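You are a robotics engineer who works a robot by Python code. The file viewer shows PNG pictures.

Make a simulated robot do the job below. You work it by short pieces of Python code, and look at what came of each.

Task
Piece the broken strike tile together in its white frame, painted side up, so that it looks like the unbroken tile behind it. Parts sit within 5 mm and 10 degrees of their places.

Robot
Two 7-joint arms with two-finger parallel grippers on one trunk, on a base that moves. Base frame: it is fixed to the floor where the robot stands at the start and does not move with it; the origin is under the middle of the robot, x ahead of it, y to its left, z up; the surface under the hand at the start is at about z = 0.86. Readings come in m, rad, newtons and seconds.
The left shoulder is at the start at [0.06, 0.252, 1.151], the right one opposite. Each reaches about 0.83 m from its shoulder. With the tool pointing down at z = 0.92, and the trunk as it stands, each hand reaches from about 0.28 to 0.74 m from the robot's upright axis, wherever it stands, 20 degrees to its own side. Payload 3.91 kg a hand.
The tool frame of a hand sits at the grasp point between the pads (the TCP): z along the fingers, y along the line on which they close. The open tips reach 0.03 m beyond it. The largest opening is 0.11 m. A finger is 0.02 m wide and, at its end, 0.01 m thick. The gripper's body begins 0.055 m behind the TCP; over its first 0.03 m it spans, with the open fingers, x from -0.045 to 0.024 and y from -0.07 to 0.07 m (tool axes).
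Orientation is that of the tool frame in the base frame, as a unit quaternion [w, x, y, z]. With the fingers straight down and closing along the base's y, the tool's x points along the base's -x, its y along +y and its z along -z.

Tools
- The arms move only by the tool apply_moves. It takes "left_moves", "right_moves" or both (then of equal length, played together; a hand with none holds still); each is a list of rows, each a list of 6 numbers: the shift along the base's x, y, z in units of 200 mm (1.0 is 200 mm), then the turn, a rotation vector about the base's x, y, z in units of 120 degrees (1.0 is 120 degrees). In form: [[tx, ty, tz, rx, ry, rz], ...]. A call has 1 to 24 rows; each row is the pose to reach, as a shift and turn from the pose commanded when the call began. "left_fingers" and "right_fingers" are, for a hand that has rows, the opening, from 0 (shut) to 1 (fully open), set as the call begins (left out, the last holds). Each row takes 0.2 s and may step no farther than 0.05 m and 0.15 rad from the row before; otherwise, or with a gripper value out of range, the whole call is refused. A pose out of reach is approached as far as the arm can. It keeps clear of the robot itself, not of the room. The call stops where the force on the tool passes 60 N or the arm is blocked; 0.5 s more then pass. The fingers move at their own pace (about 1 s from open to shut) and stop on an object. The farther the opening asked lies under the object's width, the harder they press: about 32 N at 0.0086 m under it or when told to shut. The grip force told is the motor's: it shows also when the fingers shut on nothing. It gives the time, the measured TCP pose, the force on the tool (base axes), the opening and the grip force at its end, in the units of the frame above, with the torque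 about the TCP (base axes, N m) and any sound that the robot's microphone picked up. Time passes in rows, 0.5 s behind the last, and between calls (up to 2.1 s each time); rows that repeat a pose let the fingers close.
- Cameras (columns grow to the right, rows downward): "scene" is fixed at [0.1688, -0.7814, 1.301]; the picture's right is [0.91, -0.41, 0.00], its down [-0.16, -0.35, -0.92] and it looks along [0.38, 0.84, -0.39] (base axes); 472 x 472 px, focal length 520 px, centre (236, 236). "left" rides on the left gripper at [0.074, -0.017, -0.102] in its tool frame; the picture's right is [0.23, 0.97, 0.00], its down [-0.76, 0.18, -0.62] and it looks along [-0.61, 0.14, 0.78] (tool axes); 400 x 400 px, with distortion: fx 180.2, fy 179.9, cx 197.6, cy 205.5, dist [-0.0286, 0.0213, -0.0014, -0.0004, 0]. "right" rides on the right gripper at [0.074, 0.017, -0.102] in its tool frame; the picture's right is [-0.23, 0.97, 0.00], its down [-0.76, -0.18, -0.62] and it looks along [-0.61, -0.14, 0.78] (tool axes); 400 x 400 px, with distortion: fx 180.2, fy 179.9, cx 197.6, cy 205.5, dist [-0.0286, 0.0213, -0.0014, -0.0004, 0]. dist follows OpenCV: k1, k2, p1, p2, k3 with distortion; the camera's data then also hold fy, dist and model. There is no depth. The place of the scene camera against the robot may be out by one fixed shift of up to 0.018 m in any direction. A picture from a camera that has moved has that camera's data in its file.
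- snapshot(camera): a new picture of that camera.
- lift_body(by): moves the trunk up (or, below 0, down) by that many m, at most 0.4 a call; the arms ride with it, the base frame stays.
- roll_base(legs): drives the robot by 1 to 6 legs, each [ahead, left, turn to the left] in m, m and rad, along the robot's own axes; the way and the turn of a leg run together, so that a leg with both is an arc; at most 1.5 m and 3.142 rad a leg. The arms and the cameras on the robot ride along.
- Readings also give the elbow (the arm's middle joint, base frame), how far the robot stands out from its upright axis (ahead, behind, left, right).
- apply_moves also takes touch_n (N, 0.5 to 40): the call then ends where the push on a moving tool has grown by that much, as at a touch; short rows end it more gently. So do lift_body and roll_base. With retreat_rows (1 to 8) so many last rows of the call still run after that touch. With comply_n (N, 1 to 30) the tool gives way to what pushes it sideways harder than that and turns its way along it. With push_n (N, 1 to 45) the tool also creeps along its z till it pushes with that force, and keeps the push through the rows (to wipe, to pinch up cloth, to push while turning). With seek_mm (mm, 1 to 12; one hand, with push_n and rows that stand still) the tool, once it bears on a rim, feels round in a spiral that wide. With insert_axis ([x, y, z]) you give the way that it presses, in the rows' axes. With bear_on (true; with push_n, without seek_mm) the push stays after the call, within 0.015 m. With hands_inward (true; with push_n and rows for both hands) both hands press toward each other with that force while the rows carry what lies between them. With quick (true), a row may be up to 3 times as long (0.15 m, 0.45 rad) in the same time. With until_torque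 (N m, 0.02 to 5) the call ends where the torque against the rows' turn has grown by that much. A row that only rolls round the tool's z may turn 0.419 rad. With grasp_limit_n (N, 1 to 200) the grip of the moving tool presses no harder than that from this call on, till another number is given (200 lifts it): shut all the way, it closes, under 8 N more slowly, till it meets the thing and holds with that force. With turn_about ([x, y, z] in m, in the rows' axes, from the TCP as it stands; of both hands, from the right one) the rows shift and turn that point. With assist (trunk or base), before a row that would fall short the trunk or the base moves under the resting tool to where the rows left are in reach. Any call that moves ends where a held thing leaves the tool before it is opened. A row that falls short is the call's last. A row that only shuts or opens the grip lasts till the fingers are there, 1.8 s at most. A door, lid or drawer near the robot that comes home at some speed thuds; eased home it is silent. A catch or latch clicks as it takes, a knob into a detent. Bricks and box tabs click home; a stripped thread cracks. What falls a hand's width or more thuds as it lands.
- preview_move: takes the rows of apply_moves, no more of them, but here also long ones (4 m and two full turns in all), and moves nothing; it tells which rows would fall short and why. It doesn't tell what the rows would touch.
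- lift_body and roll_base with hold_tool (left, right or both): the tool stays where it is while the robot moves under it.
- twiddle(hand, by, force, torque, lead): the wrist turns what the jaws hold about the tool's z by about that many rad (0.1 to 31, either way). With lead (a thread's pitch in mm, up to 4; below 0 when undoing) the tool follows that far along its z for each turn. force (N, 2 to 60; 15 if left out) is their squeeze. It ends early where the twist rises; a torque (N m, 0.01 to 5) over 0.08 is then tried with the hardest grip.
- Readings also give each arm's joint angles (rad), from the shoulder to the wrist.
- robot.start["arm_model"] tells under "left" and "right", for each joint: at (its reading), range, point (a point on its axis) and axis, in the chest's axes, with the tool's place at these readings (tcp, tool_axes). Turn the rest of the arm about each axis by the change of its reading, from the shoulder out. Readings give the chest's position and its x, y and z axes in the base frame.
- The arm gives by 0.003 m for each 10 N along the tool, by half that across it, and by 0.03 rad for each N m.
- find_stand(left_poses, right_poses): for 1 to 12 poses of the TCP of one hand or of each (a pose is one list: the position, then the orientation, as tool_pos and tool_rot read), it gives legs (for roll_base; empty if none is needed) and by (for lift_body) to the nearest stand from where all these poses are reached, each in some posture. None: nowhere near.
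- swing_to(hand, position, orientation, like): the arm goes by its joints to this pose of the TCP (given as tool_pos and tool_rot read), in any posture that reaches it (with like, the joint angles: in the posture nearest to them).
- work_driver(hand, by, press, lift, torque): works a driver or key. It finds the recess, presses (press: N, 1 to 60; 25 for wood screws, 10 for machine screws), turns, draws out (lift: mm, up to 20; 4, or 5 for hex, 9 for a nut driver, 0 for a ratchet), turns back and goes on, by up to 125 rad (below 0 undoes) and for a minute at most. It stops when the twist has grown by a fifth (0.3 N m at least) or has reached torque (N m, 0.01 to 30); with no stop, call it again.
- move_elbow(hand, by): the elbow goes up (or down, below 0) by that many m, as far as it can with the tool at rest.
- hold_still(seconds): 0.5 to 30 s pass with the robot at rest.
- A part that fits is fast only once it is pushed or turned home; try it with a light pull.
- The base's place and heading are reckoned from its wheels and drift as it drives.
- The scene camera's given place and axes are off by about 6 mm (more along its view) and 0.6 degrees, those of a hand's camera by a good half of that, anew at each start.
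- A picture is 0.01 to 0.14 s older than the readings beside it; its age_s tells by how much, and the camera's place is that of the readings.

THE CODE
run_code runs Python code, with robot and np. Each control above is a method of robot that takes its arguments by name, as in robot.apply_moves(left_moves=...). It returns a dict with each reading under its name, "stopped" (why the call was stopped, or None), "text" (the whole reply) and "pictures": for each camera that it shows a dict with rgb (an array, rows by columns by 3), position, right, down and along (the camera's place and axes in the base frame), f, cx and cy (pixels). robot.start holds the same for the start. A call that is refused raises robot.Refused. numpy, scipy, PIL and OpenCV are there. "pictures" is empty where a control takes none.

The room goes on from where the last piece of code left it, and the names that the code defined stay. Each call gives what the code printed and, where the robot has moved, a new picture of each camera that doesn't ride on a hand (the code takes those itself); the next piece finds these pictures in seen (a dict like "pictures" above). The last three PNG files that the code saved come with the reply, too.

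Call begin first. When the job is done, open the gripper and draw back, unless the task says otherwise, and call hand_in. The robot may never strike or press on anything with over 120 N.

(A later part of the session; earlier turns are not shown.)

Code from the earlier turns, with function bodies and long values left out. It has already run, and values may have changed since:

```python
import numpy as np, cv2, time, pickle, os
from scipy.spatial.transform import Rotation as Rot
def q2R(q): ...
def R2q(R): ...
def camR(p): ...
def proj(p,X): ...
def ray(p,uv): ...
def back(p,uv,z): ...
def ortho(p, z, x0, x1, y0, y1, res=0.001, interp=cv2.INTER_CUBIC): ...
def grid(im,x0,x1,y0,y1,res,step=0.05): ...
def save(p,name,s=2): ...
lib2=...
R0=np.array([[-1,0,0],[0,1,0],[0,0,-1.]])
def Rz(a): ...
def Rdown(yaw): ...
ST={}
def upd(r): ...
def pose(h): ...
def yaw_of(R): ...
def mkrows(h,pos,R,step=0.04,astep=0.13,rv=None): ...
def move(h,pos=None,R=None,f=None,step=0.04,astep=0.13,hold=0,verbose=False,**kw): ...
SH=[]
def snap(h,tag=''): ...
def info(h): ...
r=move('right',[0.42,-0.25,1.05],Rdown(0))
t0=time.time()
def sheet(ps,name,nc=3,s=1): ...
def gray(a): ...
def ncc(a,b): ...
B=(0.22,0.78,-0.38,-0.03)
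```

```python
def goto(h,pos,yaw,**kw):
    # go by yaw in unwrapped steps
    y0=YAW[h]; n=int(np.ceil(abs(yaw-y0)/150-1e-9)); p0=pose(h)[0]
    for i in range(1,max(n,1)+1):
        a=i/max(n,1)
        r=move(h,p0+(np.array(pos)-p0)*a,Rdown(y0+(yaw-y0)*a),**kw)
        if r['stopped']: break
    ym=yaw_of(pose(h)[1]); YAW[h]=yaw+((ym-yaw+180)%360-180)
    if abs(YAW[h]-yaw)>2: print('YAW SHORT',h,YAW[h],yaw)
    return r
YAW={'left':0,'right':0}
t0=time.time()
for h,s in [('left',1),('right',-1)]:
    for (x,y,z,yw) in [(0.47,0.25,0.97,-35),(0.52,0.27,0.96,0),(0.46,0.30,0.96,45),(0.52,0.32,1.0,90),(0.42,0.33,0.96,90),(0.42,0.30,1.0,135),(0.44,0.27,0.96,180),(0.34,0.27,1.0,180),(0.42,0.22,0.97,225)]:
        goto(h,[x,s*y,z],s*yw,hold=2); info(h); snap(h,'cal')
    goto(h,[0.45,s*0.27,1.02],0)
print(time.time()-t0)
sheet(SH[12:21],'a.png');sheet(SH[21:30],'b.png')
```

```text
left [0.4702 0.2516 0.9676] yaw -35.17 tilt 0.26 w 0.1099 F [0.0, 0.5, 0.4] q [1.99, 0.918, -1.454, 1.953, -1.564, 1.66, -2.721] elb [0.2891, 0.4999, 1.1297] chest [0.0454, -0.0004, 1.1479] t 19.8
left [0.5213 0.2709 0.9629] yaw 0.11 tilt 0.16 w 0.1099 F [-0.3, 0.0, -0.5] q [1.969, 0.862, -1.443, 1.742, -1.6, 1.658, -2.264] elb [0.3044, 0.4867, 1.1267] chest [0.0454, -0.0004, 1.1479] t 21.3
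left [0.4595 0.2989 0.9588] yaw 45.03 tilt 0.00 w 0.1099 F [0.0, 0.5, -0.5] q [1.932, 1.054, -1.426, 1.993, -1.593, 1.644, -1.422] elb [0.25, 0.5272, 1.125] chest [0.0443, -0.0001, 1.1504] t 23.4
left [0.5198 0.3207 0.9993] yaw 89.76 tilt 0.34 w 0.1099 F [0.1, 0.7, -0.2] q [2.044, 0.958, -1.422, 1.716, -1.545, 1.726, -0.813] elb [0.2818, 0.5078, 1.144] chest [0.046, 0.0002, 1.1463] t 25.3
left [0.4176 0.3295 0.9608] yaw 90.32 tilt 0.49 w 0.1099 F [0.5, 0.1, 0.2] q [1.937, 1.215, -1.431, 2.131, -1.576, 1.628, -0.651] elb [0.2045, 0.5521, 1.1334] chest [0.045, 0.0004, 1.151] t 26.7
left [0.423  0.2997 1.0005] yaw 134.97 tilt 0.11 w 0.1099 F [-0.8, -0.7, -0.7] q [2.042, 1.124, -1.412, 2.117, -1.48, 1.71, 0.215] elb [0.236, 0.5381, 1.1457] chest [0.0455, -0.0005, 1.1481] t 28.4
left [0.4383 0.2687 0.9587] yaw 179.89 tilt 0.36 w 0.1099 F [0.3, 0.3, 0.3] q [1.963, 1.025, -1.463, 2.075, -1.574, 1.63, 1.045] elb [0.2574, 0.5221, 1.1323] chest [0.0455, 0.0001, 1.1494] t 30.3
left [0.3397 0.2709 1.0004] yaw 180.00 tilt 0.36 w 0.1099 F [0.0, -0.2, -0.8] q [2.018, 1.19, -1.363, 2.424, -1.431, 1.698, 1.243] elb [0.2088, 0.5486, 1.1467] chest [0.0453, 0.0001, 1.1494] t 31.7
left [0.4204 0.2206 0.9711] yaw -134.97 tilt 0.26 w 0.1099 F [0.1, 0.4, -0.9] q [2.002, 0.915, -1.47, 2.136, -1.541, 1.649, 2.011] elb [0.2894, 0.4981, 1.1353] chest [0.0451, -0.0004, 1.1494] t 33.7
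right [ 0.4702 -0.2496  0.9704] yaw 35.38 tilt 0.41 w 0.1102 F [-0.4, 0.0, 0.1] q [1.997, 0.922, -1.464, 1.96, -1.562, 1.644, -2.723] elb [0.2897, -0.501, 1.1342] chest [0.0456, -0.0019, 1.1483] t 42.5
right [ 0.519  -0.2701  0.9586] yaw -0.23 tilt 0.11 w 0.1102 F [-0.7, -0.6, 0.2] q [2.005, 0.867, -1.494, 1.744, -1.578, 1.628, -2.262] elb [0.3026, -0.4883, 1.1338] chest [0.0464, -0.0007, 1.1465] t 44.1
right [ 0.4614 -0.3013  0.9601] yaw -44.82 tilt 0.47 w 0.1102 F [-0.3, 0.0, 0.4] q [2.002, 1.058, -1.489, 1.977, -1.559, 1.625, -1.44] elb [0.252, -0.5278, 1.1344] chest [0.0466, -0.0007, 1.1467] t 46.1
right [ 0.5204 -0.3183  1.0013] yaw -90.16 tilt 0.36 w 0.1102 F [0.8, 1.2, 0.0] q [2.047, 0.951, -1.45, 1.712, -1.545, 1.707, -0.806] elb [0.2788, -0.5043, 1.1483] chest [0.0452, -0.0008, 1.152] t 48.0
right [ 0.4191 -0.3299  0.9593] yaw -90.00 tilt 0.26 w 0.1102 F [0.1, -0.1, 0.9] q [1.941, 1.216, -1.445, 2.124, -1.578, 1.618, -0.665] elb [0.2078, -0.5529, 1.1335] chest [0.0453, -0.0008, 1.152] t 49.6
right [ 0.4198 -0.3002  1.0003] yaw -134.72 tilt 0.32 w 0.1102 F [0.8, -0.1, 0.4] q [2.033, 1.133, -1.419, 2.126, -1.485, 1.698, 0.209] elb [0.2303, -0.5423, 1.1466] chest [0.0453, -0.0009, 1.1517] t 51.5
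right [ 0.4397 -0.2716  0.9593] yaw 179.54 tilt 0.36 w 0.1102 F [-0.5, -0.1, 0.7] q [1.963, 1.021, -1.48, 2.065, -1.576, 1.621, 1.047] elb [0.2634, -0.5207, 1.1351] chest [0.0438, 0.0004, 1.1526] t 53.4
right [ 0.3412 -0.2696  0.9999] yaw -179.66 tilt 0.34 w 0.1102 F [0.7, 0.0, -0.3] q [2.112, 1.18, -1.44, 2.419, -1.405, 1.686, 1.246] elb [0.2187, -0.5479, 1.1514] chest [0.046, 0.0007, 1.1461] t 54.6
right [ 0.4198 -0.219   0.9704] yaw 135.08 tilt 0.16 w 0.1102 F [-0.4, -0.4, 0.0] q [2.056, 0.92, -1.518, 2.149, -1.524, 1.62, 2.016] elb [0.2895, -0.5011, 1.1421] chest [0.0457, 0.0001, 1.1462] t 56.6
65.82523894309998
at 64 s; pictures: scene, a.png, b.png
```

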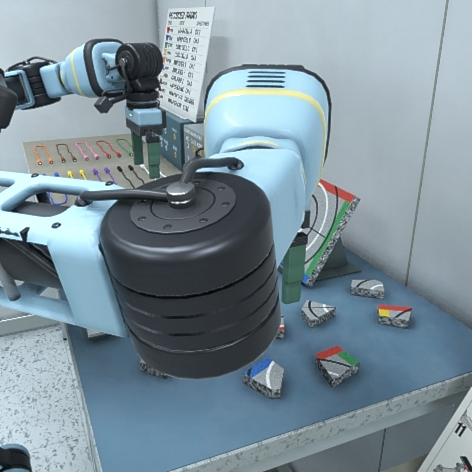

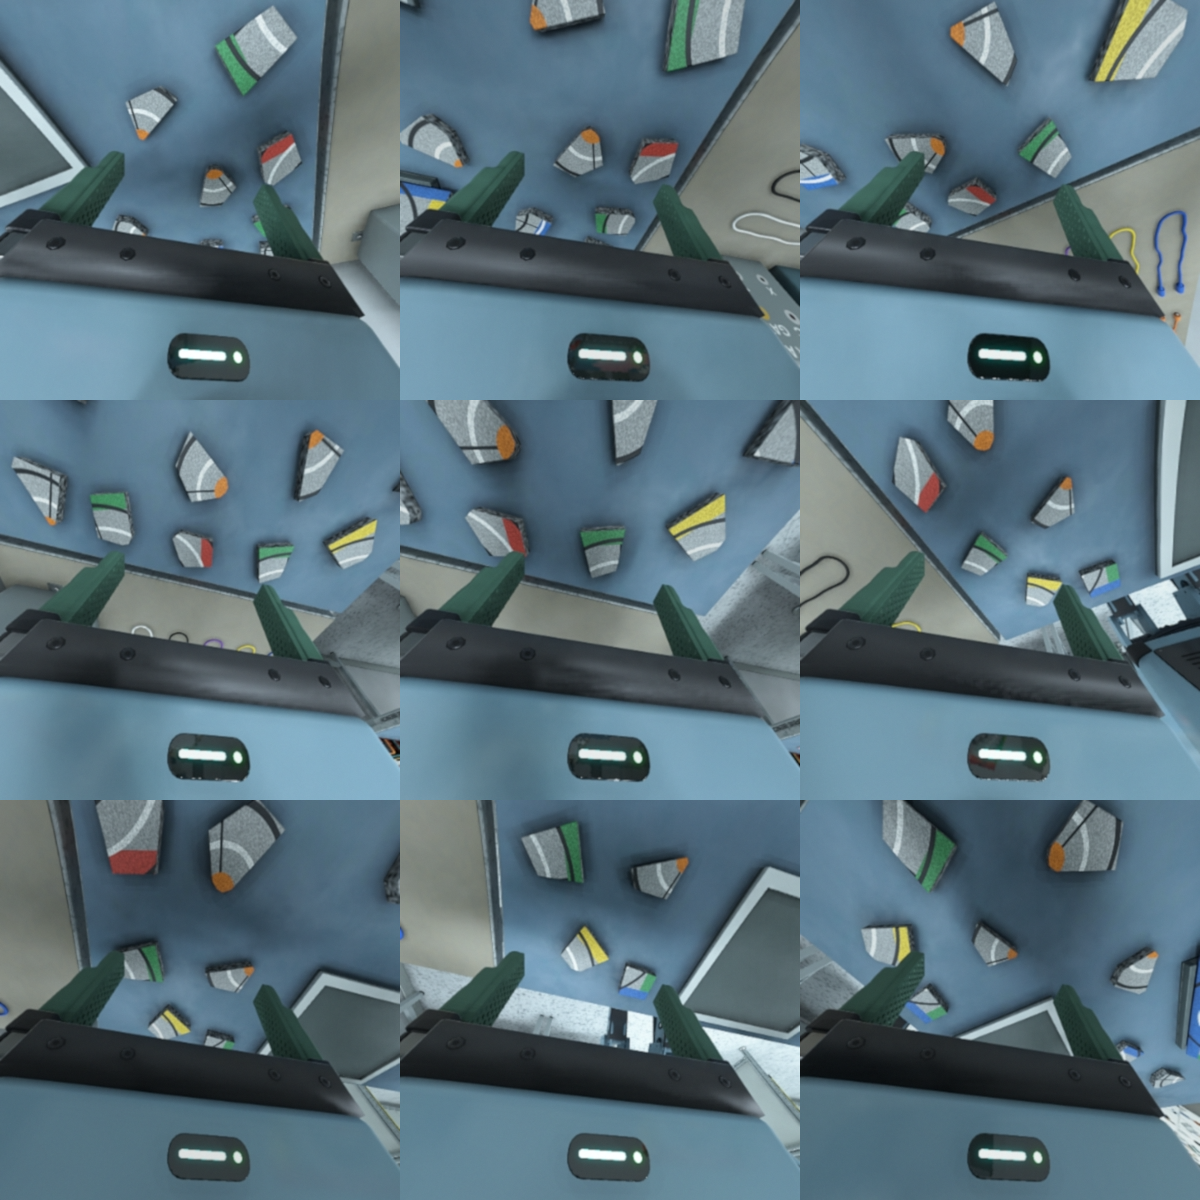

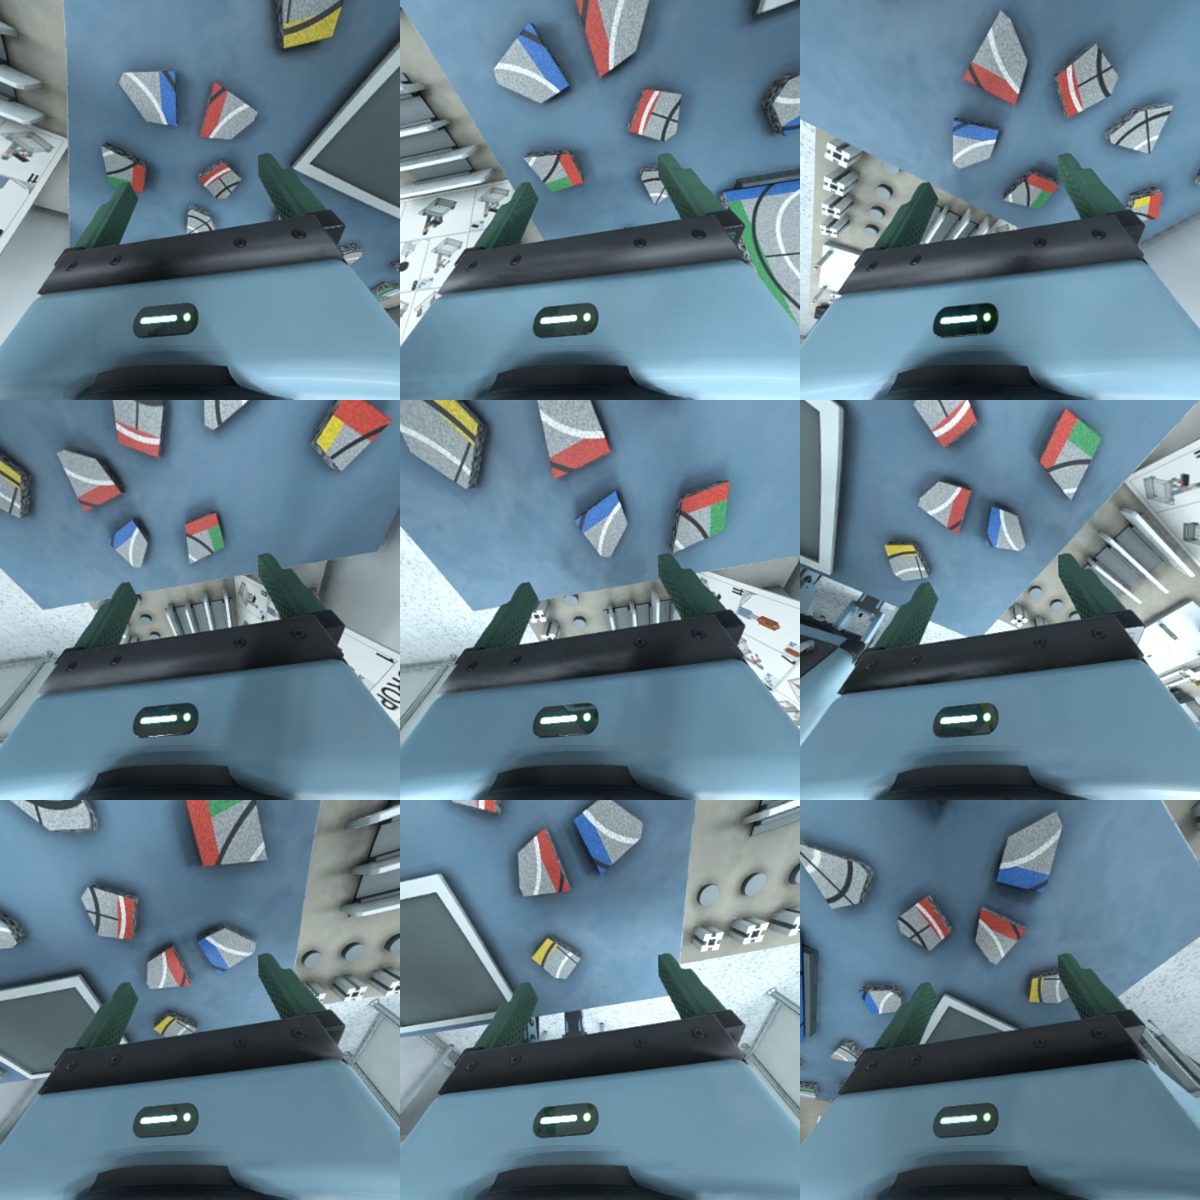

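```python
def Rtilt(yaw,t): return Rz(yaw)@Rot.from_euler('y',-t,degrees=True).as_matrix()@R0
n0=len(SH)
for h,s in [('left',1),('right',-1)]:
    for (x,y,z,yw) in [(0.42,0.10,1.0,0),(0.33,0.03,1.0,0),(0.36,0.0,1.06,0),(0.36,0.08,0.98,60),(0.36,0.06,1.0,90),(0.36,0.03,1.0,170)]:
        goto(h,[x,s*y,z],s*yw,hold=2); info(h); snap(h,'frame')
    goto(h,[0.45,s*0.05,1.06],0)
    goto(h,[0.53,s*0.03,1.03],0,hold=2); snap(h,'mid')
    move(h,[0.55,s*0.0,1.08],Rtilt(0,35),hold=2); info(h); snap(h,'ref')
    goto(h,[0.45,s*0.27,1.05],0)
sheet(SH[n0:n0+8],'a.png',4);sheet(SH[n0+8:],'b.png',4); print(n0,len(SH))
```

```text
left [0.4197 0.1017 0.9993] yaw 0.11 tilt 0.16 w 0.1099 F [0.7, 0.3, -0.1] q [2.023, 0.548, -1.403, 2.026, -1.51, 1.721, -1.658] elb [0.3608, 0.3996, 1.142] chest [0.0443, 0.0001, 1.1489] t 65.4
left [0.3294 0.0285 0.9988] yaw 0.11 tilt 0.11 w 0.1099 F [-0.2, 0.1, 0.3] q [2.053, 0.323, -1.414, 2.18, -1.466, 1.696, -1.276] elb [0.3883, 0.3277, 1.1491] chest [0.0463, 0.0007, 1.1467] t 66.6
left [0.3606 0.0014 1.0604] yaw -0.46 tilt 0.32 w 0.1099 F [-0.3, 0.2, 0.3] q [2.182, 0.243, -1.379, 1.967, -1.339, 1.724, -1.391] elb [0.3902, 0.3024, 1.1978] chest [0.0453, 0.0004, 1.1519] t 67.6
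left [0.3607 0.079  0.9799] yaw 60.10 tilt 0.00 w 0.1099 F [-0.2, 0.2, -0.3] q [2.136, 0.51, -1.557, 2.201, -1.463, 1.569, -0.401] elb [0.3671, 0.3874, 1.1675] chest [0.0453, 0.0006, 1.1469] t 69.8
left [0.3584 0.0596 1.0011] yaw 90.00 tilt 0.11 w 0.1099 F [-0.4, 0.1, -0.2] q [2.18, 0.443, -1.534, 2.154, -1.407, 1.585, 0.143] elb [0.3738, 0.3684, 1.1819] chest [0.0453, 0.0006, 1.1468] t 71.5
left [0.3615 0.0304 1.0002] yaw 170.13 tilt 0.26 w 0.1099 F [0.3, -0.9, 0.0] q [2.257, 0.349, -1.62, 2.086, -1.375, 1.496, 1.553] elb [0.3792, 0.3365, 1.2091] chest [0.0456, -0.0004, 1.1479] t 74.2
left [ 5.4880e-01 -4.0000e-04  1.0821e+00] yaw 0.12 tilt 35.06 w 0.1099 F [0.3, 0.0, 0.0] q [2.267, 0.239, -1.55, 1.714, -1.944, 1.555, -1.663] elb [0.382, 0.2995, 1.2161] chest [0.0439, 0.0006, 1.1491] t 83.2
right [ 0.4183 -0.0978  1.0007] yaw -0.11 tilt 0.11 w 0.1102 F [-0.3, 0.2, 0.0] q [2.056, 0.545, -1.435, 2.025, -1.489, 1.695, -1.653] elb [0.3642, -0.4028, 1.149] chest [0.0447, 0.0003, 1.1487] t 87.0
right [ 0.3316 -0.0312  1.0003] yaw -0.11 tilt 0.16 w 0.1102 F [0.5, -0.4, -0.7] q [2.084, 0.33, -1.44, 2.175, -1.452, 1.665, -1.288] elb [0.3862, -0.329, 1.1593] chest [0.0454, 0.0007, 1.1475] t 88.2
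right [3.5960e-01 5.0000e-04 1.0595e+00] yaw -0.11 tilt 0.11 w 0.1102 F [-0.7, 0.6, 0.1] q [2.173, 0.234, -1.353, 1.969, -1.347, 1.744, -1.372] elb [0.391, -0.2993, 1.1885] chest [0.0453, 0.0009, 1.1475] t 89.2
right [ 0.362  -0.0809  0.9802] yaw -59.59 tilt 0.26 w 0.1102 F [0.3, -0.7, 0.3] q [2.079, 0.511, -1.506, 2.197, -1.489, 1.618, -0.41] elb [0.3691, -0.3875, 1.153] chest [0.0464, 0.0004, 1.1459] t 91.6
right [ 0.3582 -0.0589  0.9999] yaw -90.32 tilt 0.16 w 0.1102 F [0.3, -0.1, -0.3] q [2.124, 0.438, -1.496, 2.152, -1.435, 1.62, 0.154] elb [0.3757, -0.3666, 1.1712] chest [0.0455, -0.0011, 1.1495] t 93.0
right [ 0.3598 -0.0303  0.9994] yaw -170.02 tilt 0.26 w 0.1102 F [0.0, -0.2, 0.3] q [2.234, 0.351, -1.574, 2.089, -1.384, 1.539, 1.562] elb [0.3818, -0.3391, 1.1947] chest [0.0456, -0.0007, 1.1425] t 95.7
right [5.4880e-01 9.0000e-04 1.0805e+00] yaw -0.12 tilt 34.80 w 0.1102 F [-0.1, -0.9, -0.3] q [2.288, 0.239, -1.534, 1.714, -1.929, 1.569, -1.67] elb [0.3837, -0.3006, 1.21] chest [0.0463, 0.0001, 1.1404] t 104.3
30 46
at 107 s; pictures: scene, a.png, b.png
```

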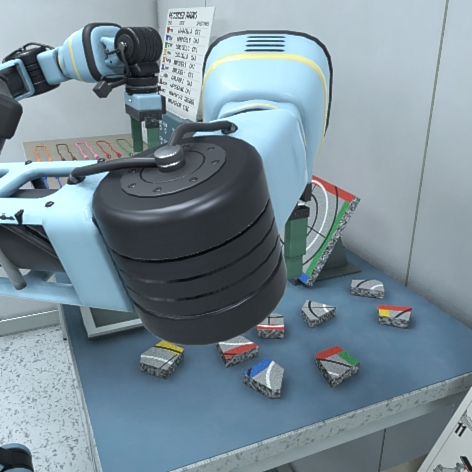

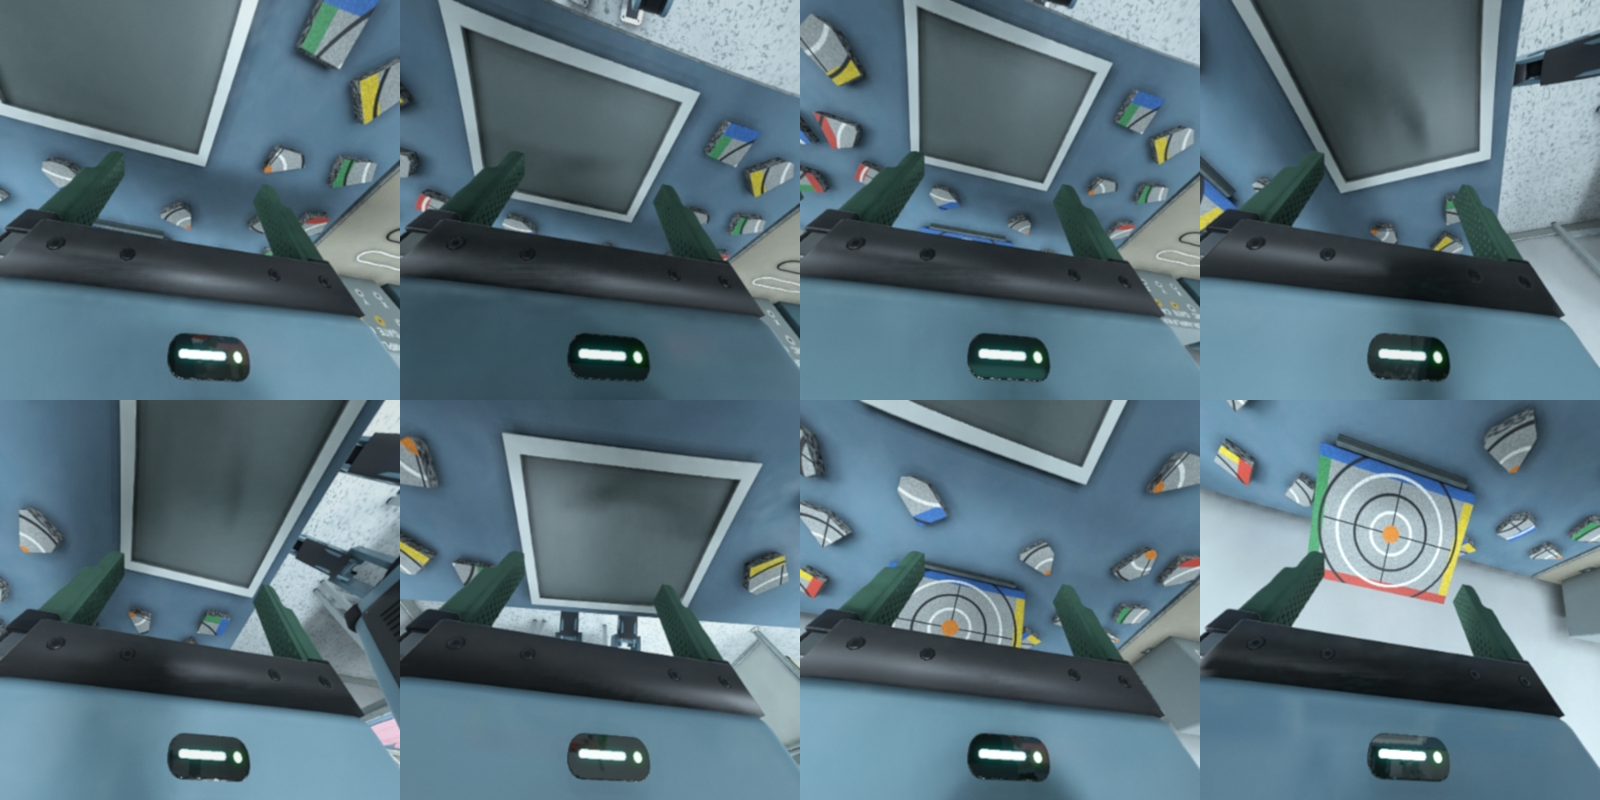

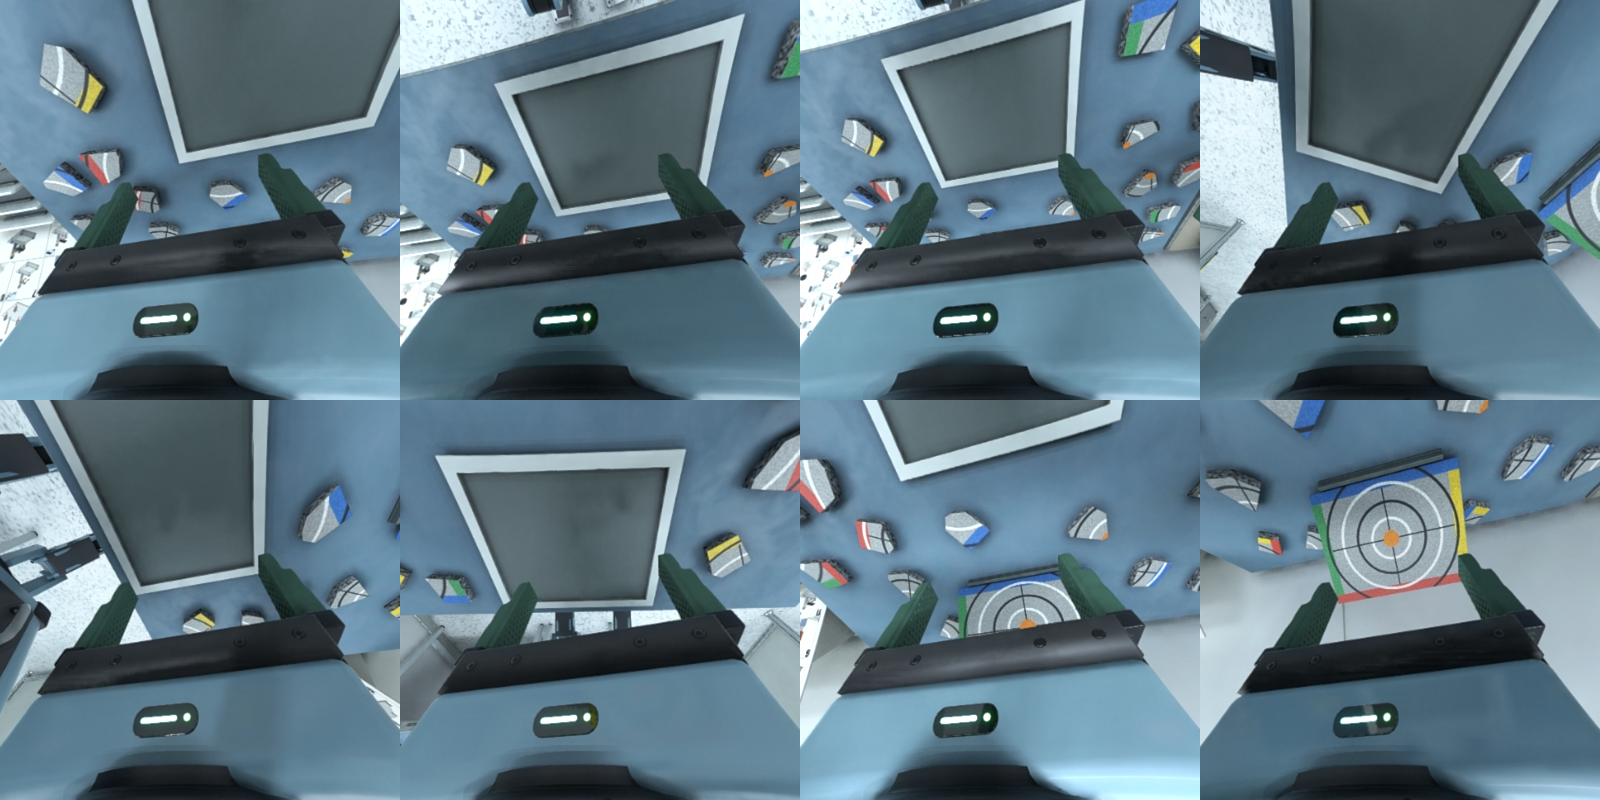

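```python
pickle.dump(SH,open('SH.pkl','wb'))
PC=np.array([(0.293,0.198),(0.323,0.28),(0.42,0.222),(0.415,0.322),(0.527,0.253),(0.52,0.332),(0.617,0.317),(0.685,0.303),(0.65,0.205),(0.55,0.108),(0.725,0.15),(0.328,-0.22),(0.425,-0.235),(0.437,-0.303),(0.5,-0.21),(0.535,-0.317),(0.58,-0.205),(0.685,-0.255),(0.69,-0.178),(0.52,-0.08)])
GM={}
m=np.ones((400,400),np.uint8)
cv2.fillPoly(m,[np.array([(0,222),(20,207),(38,203),(80,165),(95,163),(108,149),(126,150),(127,180),(101,224),(275,250),(252,200),(259,182),(275,184),(288,206),(296,208),(324,257),(332,260),(367,313),(400,350),(400,400),(0,400)])],0); GM['left']=m
m=np.ones((400,400),np.uint8)
cv2.fillPoly(m,[np.array([(0,345),(36,291),(58,249),(74,245),(98,205),(109,200),(121,180),(132,180),(140,200),(122,243),(278,217),(255,180),(256,152),(272,151),(286,168),(300,174),(325,208),(343,212),(347,258),(400,315),(400,400),(0,400)])],0); GM['right']=m
def visible(p,c,z,rad=0.028,gm=None):
    a=np.linspace(0,2*np.pi,24,endpoint=False)
    X=np.stack([c[0]+rad*np.cos(a),c[1]+rad*np.sin(a),np.full(24,z)],-1)
    X=np.vstack([X,(X+[c[0],c[1],z])/2])
    if (((X-p['position'])@p['along'])<0.03).any(): return False
    uv=proj(p,X)
    if uv.min()<1 or uv.max()>398: return False
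    gm=GM[p['cam']] if gm is None else gm
    return bool(gm[uv[:,1].astype(int),uv[:,0].astype(int)].all())
def resol(p,c,z):
    X=np.array([[c[0],c[1],z],[c[0]+0.001,c[1],z],[c[0],c[1]+0.001,z]]); uv=proj(p,X)
    s=np.linalg.svd(uv[1:]-uv[0])[1]; return 1/s[1]   # mm per px (worst)
def obl(p,c,z):
    d=p['position']-[c[0],c[1],z]; return np.degrees(np.arctan2(np.hypot(d[0],d[1]),d[2]))
def patch(p,c,z,rad=0.04,res=0.0004): return ortho(p,z,c[0]-rad,c[0]+rad,c[1]-rad,c[1]+rad,res)
ims=[];BEST={}
for k,c in enumerate(PC):
    v=[(resol(p,c,0.875),p['id']) for p in SH if visible(p,c,0.875)]
    v.sort(); print(k,[(i,round(r,2),int(obl(SH[i],c,0.875))) for r,i in v])
    if v: BEST[k]=v[0][1]; im=patch(SH[v[0][1]],c,0.875)
    else: im=np.zeros((200,200,3),np.uint8)
    cv2.putText(im,str(k),(3,15),0,0.5,(255,255,0),1); ims.append(im)
sheet(ims,'a.png',5)
a=SH[12]['rgb'].copy(); a[GM['left']==0]//=2; b=SH[21]['rgb'].copy(); b[GM['right']==0]//=2; sheet([a,b],'b.png',2)
```

```text
0 [(2, np.float64(1.08), 11), (31, np.float64(1.6), 39), (32, np.float64(1.75), 36), (19, np.float64(1.77), 33), (17, np.float64(1.92), 41), (43, np.float64(2.27), 50), (34, np.float64(2.5), 45)]
1 [(16, np.float64(1.16), 31), (0, np.float64(1.2), 10), (2, np.float64(1.26), 18), (19, np.float64(1.36), 21), (15, np.float64(1.68), 43), (31, np.float64(2.09), 50), (32, np.float64(2.17), 45)]
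2 [(4, np.float64(0.96), 1), (12, np.float64(1.05), 17), (19, np.float64(1.08), 16), (15, np.float64(1.1), 27), (20, np.float64(1.16), 21), (17, np.float64(1.18), 18), (3, np.float64(1.29), 20), (18, np.float64(1.37), 31), (0, np.float64(1.48), 15), (30, np.float64(1.64), 34), (2, np.float64(1.83), 34), (40, np.float64(1.96), 40), (32, np.float64(2.56), 43)]
3 [(20, np.float64(0.88), 17), (12, np.float64(0.88), 12), (19, np.float64(0.98), 8), (16, np.float64(1.08), 20), (4, np.float64(1.11), 23), (14, np.float64(1.16), 25), (3, np.float64(1.34), 21), (17, np.float64(1.38), 22), (15, np.float64(1.59), 32), (0, np.float64(1.63), 22), (2, np.float64(1.98), 37), (30, np.float64(1.99), 47), (32, np.float64(2.95), 51), (31, np.float64(2.99), 56)]
4 [(15, np.float64(1.02), 2), (5, np.float64(1.06), 5), (13, np.float64(1.17), 22), (4, np.float64(1.45), 25), (12, np.float64(1.56), 33), (3, np.float64(2.04), 38), (36, np.float64(2.11), 44), (0, np.float64(2.2), 33), (40, np.float64(2.75), 49)]
5 [(17, np.float64(1.08), 18), (5, np.float64(1.15), 16), (13, np.float64(1.31), 29), (15, np.float64(1.32), 20), (14, np.float64(1.6), 37), (3, np.float64(2.11), 39), (0, np.float64(2.32), 35)]
6 [(15, np.float64(1.29), 24), (6, np.float64(1.34), 17), (5, np.float64(1.58), 28), (13, np.float64(2.01), 43), (4, np.float64(2.35), 43), (36, np.float64(3.03), 53), (0, np.float64(3.13), 45), (40, np.float64(3.57), 57)]
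7 [(15, np.float64(1.24), 34), (6, np.float64(1.61), 24), (5, np.float64(2.08), 38), (37, np.float64(3.89), 58)]
8 [(6, np.float64(1.35), 16), (45, np.float64(2.15), 49), (44, np.float64(2.29), 48), (4, np.float64(2.44), 45), (37, np.float64(2.76), 51)]
9 [(37, np.float64(1.32), 35), (13, np.float64(1.39), 43), (44, np.float64(1.55), 30), (34, np.float64(1.66), 43), (20, np.float64(1.67), 44), (36, np.float64(1.7), 27), (30, np.float64(2.29), 42), (38, np.float64(2.31), 50), (32, np.float64(3.16), 45)]
10 [(45, np.float64(2.99), 52), (37, np.float64(3.44), 53)]
11 [(1, np.float64(1.14), 4), (38, np.float64(1.19), 31), (7, np.float64(1.21), 15), (28, np.float64(1.46), 25), (43, np.float64(1.77), 43), (39, np.float64(1.87), 43), (40, np.float64(2.01), 40), (41, np.float64(2.26), 45)]
12 [(23, np.float64(0.82), 0), (9, np.float64(1.0), 3), (21, np.float64(1.01), 14), (28, np.float64(1.02), 12), (29, np.float64(1.07), 17), (26, np.float64(1.16), 15), (24, np.float64(1.16), 26), (8, np.float64(1.29), 20), (27, np.float64(1.32), 30), (1, np.float64(1.49), 16), (38, np.float64(1.73), 37), (7, np.float64(1.86), 35), (32, np.float64(2.0), 42), (40, np.float64(2.66), 45)]
13 [(22, np.float64(0.84), 15), (29, np.float64(0.85), 9), (21, np.float64(0.96), 12), (25, np.float64(0.98), 13), (23, np.float64(1.08), 20), (27, np.float64(1.14), 23), (9, np.float64(1.16), 19), (26, np.float64(1.21), 15), (8, np.float64(1.4), 23), (24, np.float64(1.43), 27), (1, np.float64(1.67), 22), (38, np.float64(2.08), 46), (7, np.float64(2.09), 39), (40, np.float64(3.04), 51)]
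14 [(23, np.float64(0.96), 23), (27, np.float64(1.01), 23), (22, np.float64(1.01), 20), (29, np.float64(1.09), 22), (9, np.float64(1.27), 18), (21, np.float64(1.48), 31), (44, np.float64(1.78), 38), (1, np.float64(1.96), 29)]
15 [(25, np.float64(1.1), 31), (10, np.float64(1.17), 14), (24, np.float64(1.26), 18), (22, np.float64(1.33), 30), (9, np.float64(1.7), 32), (8, np.float64(2.2), 40), (1, np.float64(2.39), 36), (44, np.float64(2.4), 50)]
16 [(11, np.float64(1.07), 8), (23, np.float64(1.29), 40), (10, np.float64(1.3), 22), (9, np.float64(1.81), 34), (45, np.float64(2.0), 47), (42, np.float64(2.41), 52), (1, np.float64(2.6), 40), (20, np.float64(4.74), 68)]
17 [(11, np.float64(1.5), 21), (10, np.float64(2.02), 38), (37, np.float64(2.67), 54), (45, np.float64(3.55), 56)]
18 [(37, np.float64(2.57), 51), (44, np.float64(3.02), 48), (45, np.float64(3.11), 52)]
19 [(36, np.float64(1.39), 23), (42, np.float64(1.46), 36), (44, np.float64(1.46), 19), (9, np.float64(1.46), 36), (38, np.float64(2.0), 37), (8, np.float64(2.04), 48), (32, np.float64(2.6), 40), (40, np.float64(2.82), 41)]
at 107 s; pictures: a.png, b.png
```

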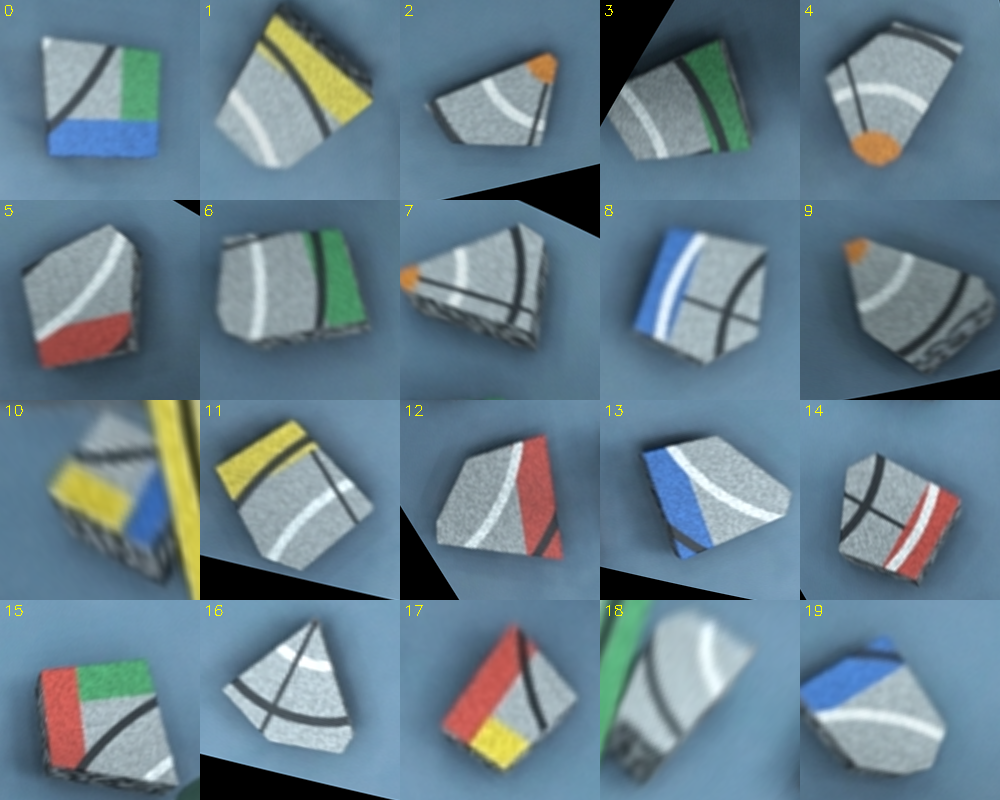

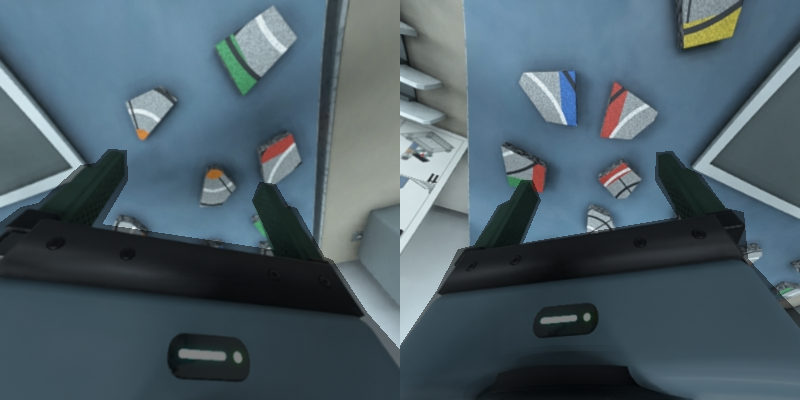

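```python
from scipy.optimize import least_squares
from scipy import ndimage as ndi
CAL={'left':np.zeros(6),'right':np.zeros(6)}
def cor(p,cal=None):
    if p['cam']=='scene': return p
    c=(CAL if cal is None else cal)[p['cam']]
    R=camR(p); q=dict(p); q['position']=p['position']+R@c[:3]
    R2=R@Rot.from_rotvec(c[3:6]).as_matrix(); q['right'],q['down'],q['along']=R2.T
    return q
def segtop(im):
    f=cv2.GaussianBlur(im.astype(np.float32),(0,0),1.0)+1
    valid=im.sum(2)>20
    ch=np.stack([np.log(f[...,0]/f[...,2]),np.log(f[...,1]/f[...,2])],-1)
    bd=np.ones(im.shape[:2],bool); bd[15:-15,15:-15]=False
    t=np.median(ch[bd&valid],0)
    d=np.linalg.norm((ch-t)*[1,1.5],axis=-1)
    m=(d>0.2)&valid
    m=ndi.binary_fill_holes(ndi.binary_closing(ndi.binary_opening(m,iterations=2),iterations=4))
    lab,n=ndi.label(m); h=im.shape[0]//2
    l=np.bincount(lab[h-20:h+20,h-20:h+20].ravel())[1:].argmax()+1
    pts=np.argwhere(lab==l)[:,::-1].astype(np.int32); hull=cv2.convexHull(pts)
    o=np.zeros(im.shape[:2],np.uint8); cv2.fillPoly(o,[hull],1); return o
TV={0:2,1:2,2:4,3:19,4:5,5:5,6:6,7:6,8:6,9:36,11:1,12:23,13:29,14:9,15:10,16:11,17:11,19:44}
RES=0.0004
def feat(im,s=1.5):
    f=cv2.GaussianBlur(im.astype(np.float32),(0,0),s); return f
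def match(T,M,I,sr=25):
    # T,I same size; returns shift of content in I relative to T (px col,row), score, info matrix
    Mm=M.astype(np.float32); ys,xs=np.nonzero(M); y0,y1,x0,x1=ys.min(),ys.max()+1,xs.min(),xs.max()+1
    Ip=cv2.copyMakeBorder(I,sr,sr,sr,sr,cv2.BORDER_REPLICATE)
    sub=Ip[y0:y1+2*sr,x0:x1+2*sr]
    m=cv2.matchTemplate(sub,T[y0:y1,x0:x1],cv2.TM_CCOEFF_NORMED,mask=np.repeat(Mm[y0:y1,x0:x1,None],3,2))
    m[~np.isfinite(m)]=-1
    r,c=np.unravel_index(m.argmax(),m.shape)
    if min(r,c)<2 or max(r,c)>2*sr-2: return None
    yy,xx=np.mgrid[-2:3,-2:3]; A=np.stack([xx**2,yy**2,xx*yy,xx,yy,xx*0+1],-1).reshape(-1,6)
    k=np.linalg.lstsq(A,m[r-2:r+3,c-2:c+3].ravel(),rcond=None)[0]
    H=-np.array([[2*k[0],k[2]],[k[2],2*k[1]]])
    if np.linalg.eigvalsh(H)[0]<=0: return None
    d=np.linalg.solve(H,k[3:5])
    return np.array([c-sr,r-sr])+np.clip(d,-1.5,1.5),m.max(),H
ZT=0.875; PCc=PC.copy()
def collect(ids=None):
    obs=[]
    for k,tv in TV.items():
        T0=patch(cor(SH[tv]),PCc[k],ZT,0.045); M=cv2.erode(segtop(T0),np.ones((5,5),np.uint8)); T=feat(T0)
        for p in SH:
            if p['cam']=='scene' or (ids is not None and p['id'] not in ids): continue
            q=cor(p)
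            if not visible(q,PCc[k],ZT,0.026) or resol(q,PCc[k],ZT)>2.0: continue
            r=match(T,M,feat(patch(q,PCc[k],ZT,0.045)))
            if r is None or r[1]<0.8: continue
            X=np.array([PCc[k][0]-r[0][1]*RES,PCc[k][1]-r[0][0]*RES,ZT])
            obs.append((k,p['id'],proj(q,X),r[1]))
    return obs
def ba(obs):
    global ZT
    ks=sorted(TV); 
    def un(x): return {'left':x[:6],'right':x[6:12]},x[12],dict(zip(ks,x[13:].reshape(-1,2)))
    def res(x):
        cal,z,pp=un(x); cs={i:cor(SH[i],cal) for i in set(o[1] for o in obs)}
        r=[(back(cs[i],uv,z)[:2]-pp[k])*1000 for k,i,uv,s in obs]
        return np.r_[np.ravel(r),x[:3]/0.02,x[6:9]/0.02,x[3:6]/0.03,x[9:12]/0.03]
    x0=np.r_[CAL['left'],CAL['right'],ZT,PCc[ks].ravel()]
    s=least_squares(res,x0,loss='soft_l1',f_scale=0.7,x_scale=0.001)
    cal,z,pp=un(s.x); CAL.update(cal); ZT=z
    for k in ks: PCc[k]=pp[k]
    r=s.fun[:2*len(obs)].reshape(-1,2)
    print(len(obs),'rms',np.sqrt((r**2).mean()),'z',z,'L',(cal['left'][:3]*1000).round(2),np.degrees(cal['left'][3:]).round(2),'R',(cal['right'][:3]*1000).round(2),np.degrees(cal['right'][3:]).round(2))
    print('sd',np.sqrt(np.diag(np.linalg.inv(s.jac.T@s.jac)))[:13].round(4))
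    return r
t0=time.time()
for it in range(3):
    obs=collect(); r=ba(obs)
print(time.time()-t0)
for i in sorted(set(o[1] for o in obs)):
    rr=np.array([r[j] for j,o in enumerate(obs) if o[1]==i]); print(i,SH[i]['cam'],len(rr),rr.mean(0).round(2),rr.std(0).round(2))
```

```text
110 rms 0.7064280289483401 z 0.8749468372685909 L [ 2.56 -2.16  3.09] [-0.19  0.22 -0.6 ] R [ 3.34 -0.51 -6.61] [-0.42  0.45 -0.26]
sd [0.0009 0.0015 0.0014 0.0061 0.0033 0.0023 0.0008 0.0016 0.0014 0.0058
 0.0029 0.0022 0.0015]
110 rms 0.7077497464750616 z 0.8754851168210616 L [ 2.66 -1.68  2.72] [-0.15  0.19 -0.56] R [ 3.79 -0.06 -7.02] [-0.41  0.33 -0.26]
sd [0.0008 0.0015 0.0017 0.0059 0.0027 0.002  0.0009 0.0019 0.0016 0.0058
 0.0034 0.0023 0.002 ]
110 rms 0.7132587019375944 z 0.8755043589772157 L [ 2.47 -1.74  2.7 ] [-0.17  0.22 -0.56] R [ 3.87  0.02 -6.95] [-0.39  0.31 -0.27]
sd [0.0008 0.0015 0.0017 0.0059 0.0026 0.002  0.0009 0.0019 0.0016 0.0058
 0.0034 0.0023 0.0019]
12.013692378997803
0 left 3 [-0.44 -1.59] [0.12 0.21]
1 right 4 [-0.99  0.46] [0.36 0.16]
2 left 4 [0.53 0.23] [0.44 0.3 ]
3 left 2 [-0.3  1.9] [0.06 0.04]
4 left 3 [-0.23 -0.53] [0.54 0.23]
5 left 3 [0.19 0.62] [0.04 0.12]
6 left 3 [-0.54 -0.53] [0.38 0.4 ]
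7 right 2 [-0.07 -0.48] [0.03 0.24]
8 right 2 [-0.05  0.64] [0.12 0.07]
9 right 6 [ 1.28 -0.36] [0.23 0.17]
10 right 2 [-0.31 -0.27] [0.13 0.1 ]
11 right 2 [0.28 0.28] [0.28 0.28]
12 left 3 [-0.36  0.7 ] [0.1 0.2]
13 left 3 [-0.24 -0.44] [0.22 0.25]
14 left 2 [-0.4  -0.06] [0.27 0.29]
15 left 7 [0.57 0.35] [0.25 0.17]
16 left 2 [1.61 0.17] [0.19 0.13]
17 left 4 [-0.29  0.31] [0.36 0.21]
18 left 1 [-0.67  0.69] [0. 0.]
19 left 4 [-0.06 -0.66] [0.51 0.18]
20 left 4 [ 0.99 -0.9 ] [1.59 0.88]
21 right 3 [-0.78  0.24] [0.22 0.09]
22 right 3 [ 0.24 -0.05] [0.26 0.2 ]
23 right 4 [-0.56  0.02] [0.62 0.08]
24 right 3 [-0.32 -0.09] [0.22 0.22]
25 right 2 [ 1.31 -0.15] [0.11 0.08]
26 right 4 [-0.29 -0.04] [0.35 0.14]
27 right 3 [ 1.05 -0.56] [0.06 0.17]
28 right 2 [-0.2   0.14] [0.31 0.1 ]
29 right 3 [0.22 0.93] [0.08 0.29]
30 left 2 [-0.48 -0.88] [0.09 0.35]
31 left 1 [0.93 0.7 ] [0. 0.]
32 left 2 [0.27 0.13] [0.02 0.02]
34 left 1 [-0.46 -0.21] [0. 0.]
36 left 2 [-0.72  0.71] [0.36 0.06]
37 left 1 [-0.09  0.6 ] [0. 0.]
38 right 2 [-0.09  0.32] [0.05 0.21]
39 right 1 [ 0.36 -0.3 ] [0. 0.]
42 right 1 [0.77 0.14] [0. 0.]
43 right 1 [-0.14 -1.74] [0. 0.]
44 right 3 [-0.34 -0.4 ] [0.32 0.06]
at 107 s; pictures: none, as the robot has not moved
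```

```python
save(SH[37]['rgb'][20:240,60:340],'a.png',4); save(SH[45]['rgb'][20:240,60:340],'b.png',4)
B=(0.22,0.82,-0.42,0.42)
im=grid(ortho(cor(SH[6]),0.856,*B,0.001),*B,0.001); im2=grid(ortho(cor(SH[11]),0.856,*B,0.001),*B,0.001)
im[:,420:]=im2[:,420:]
save(im,'c.png',1)
```

```text
at 107 s; pictures: a.png, b.png, c.png
```

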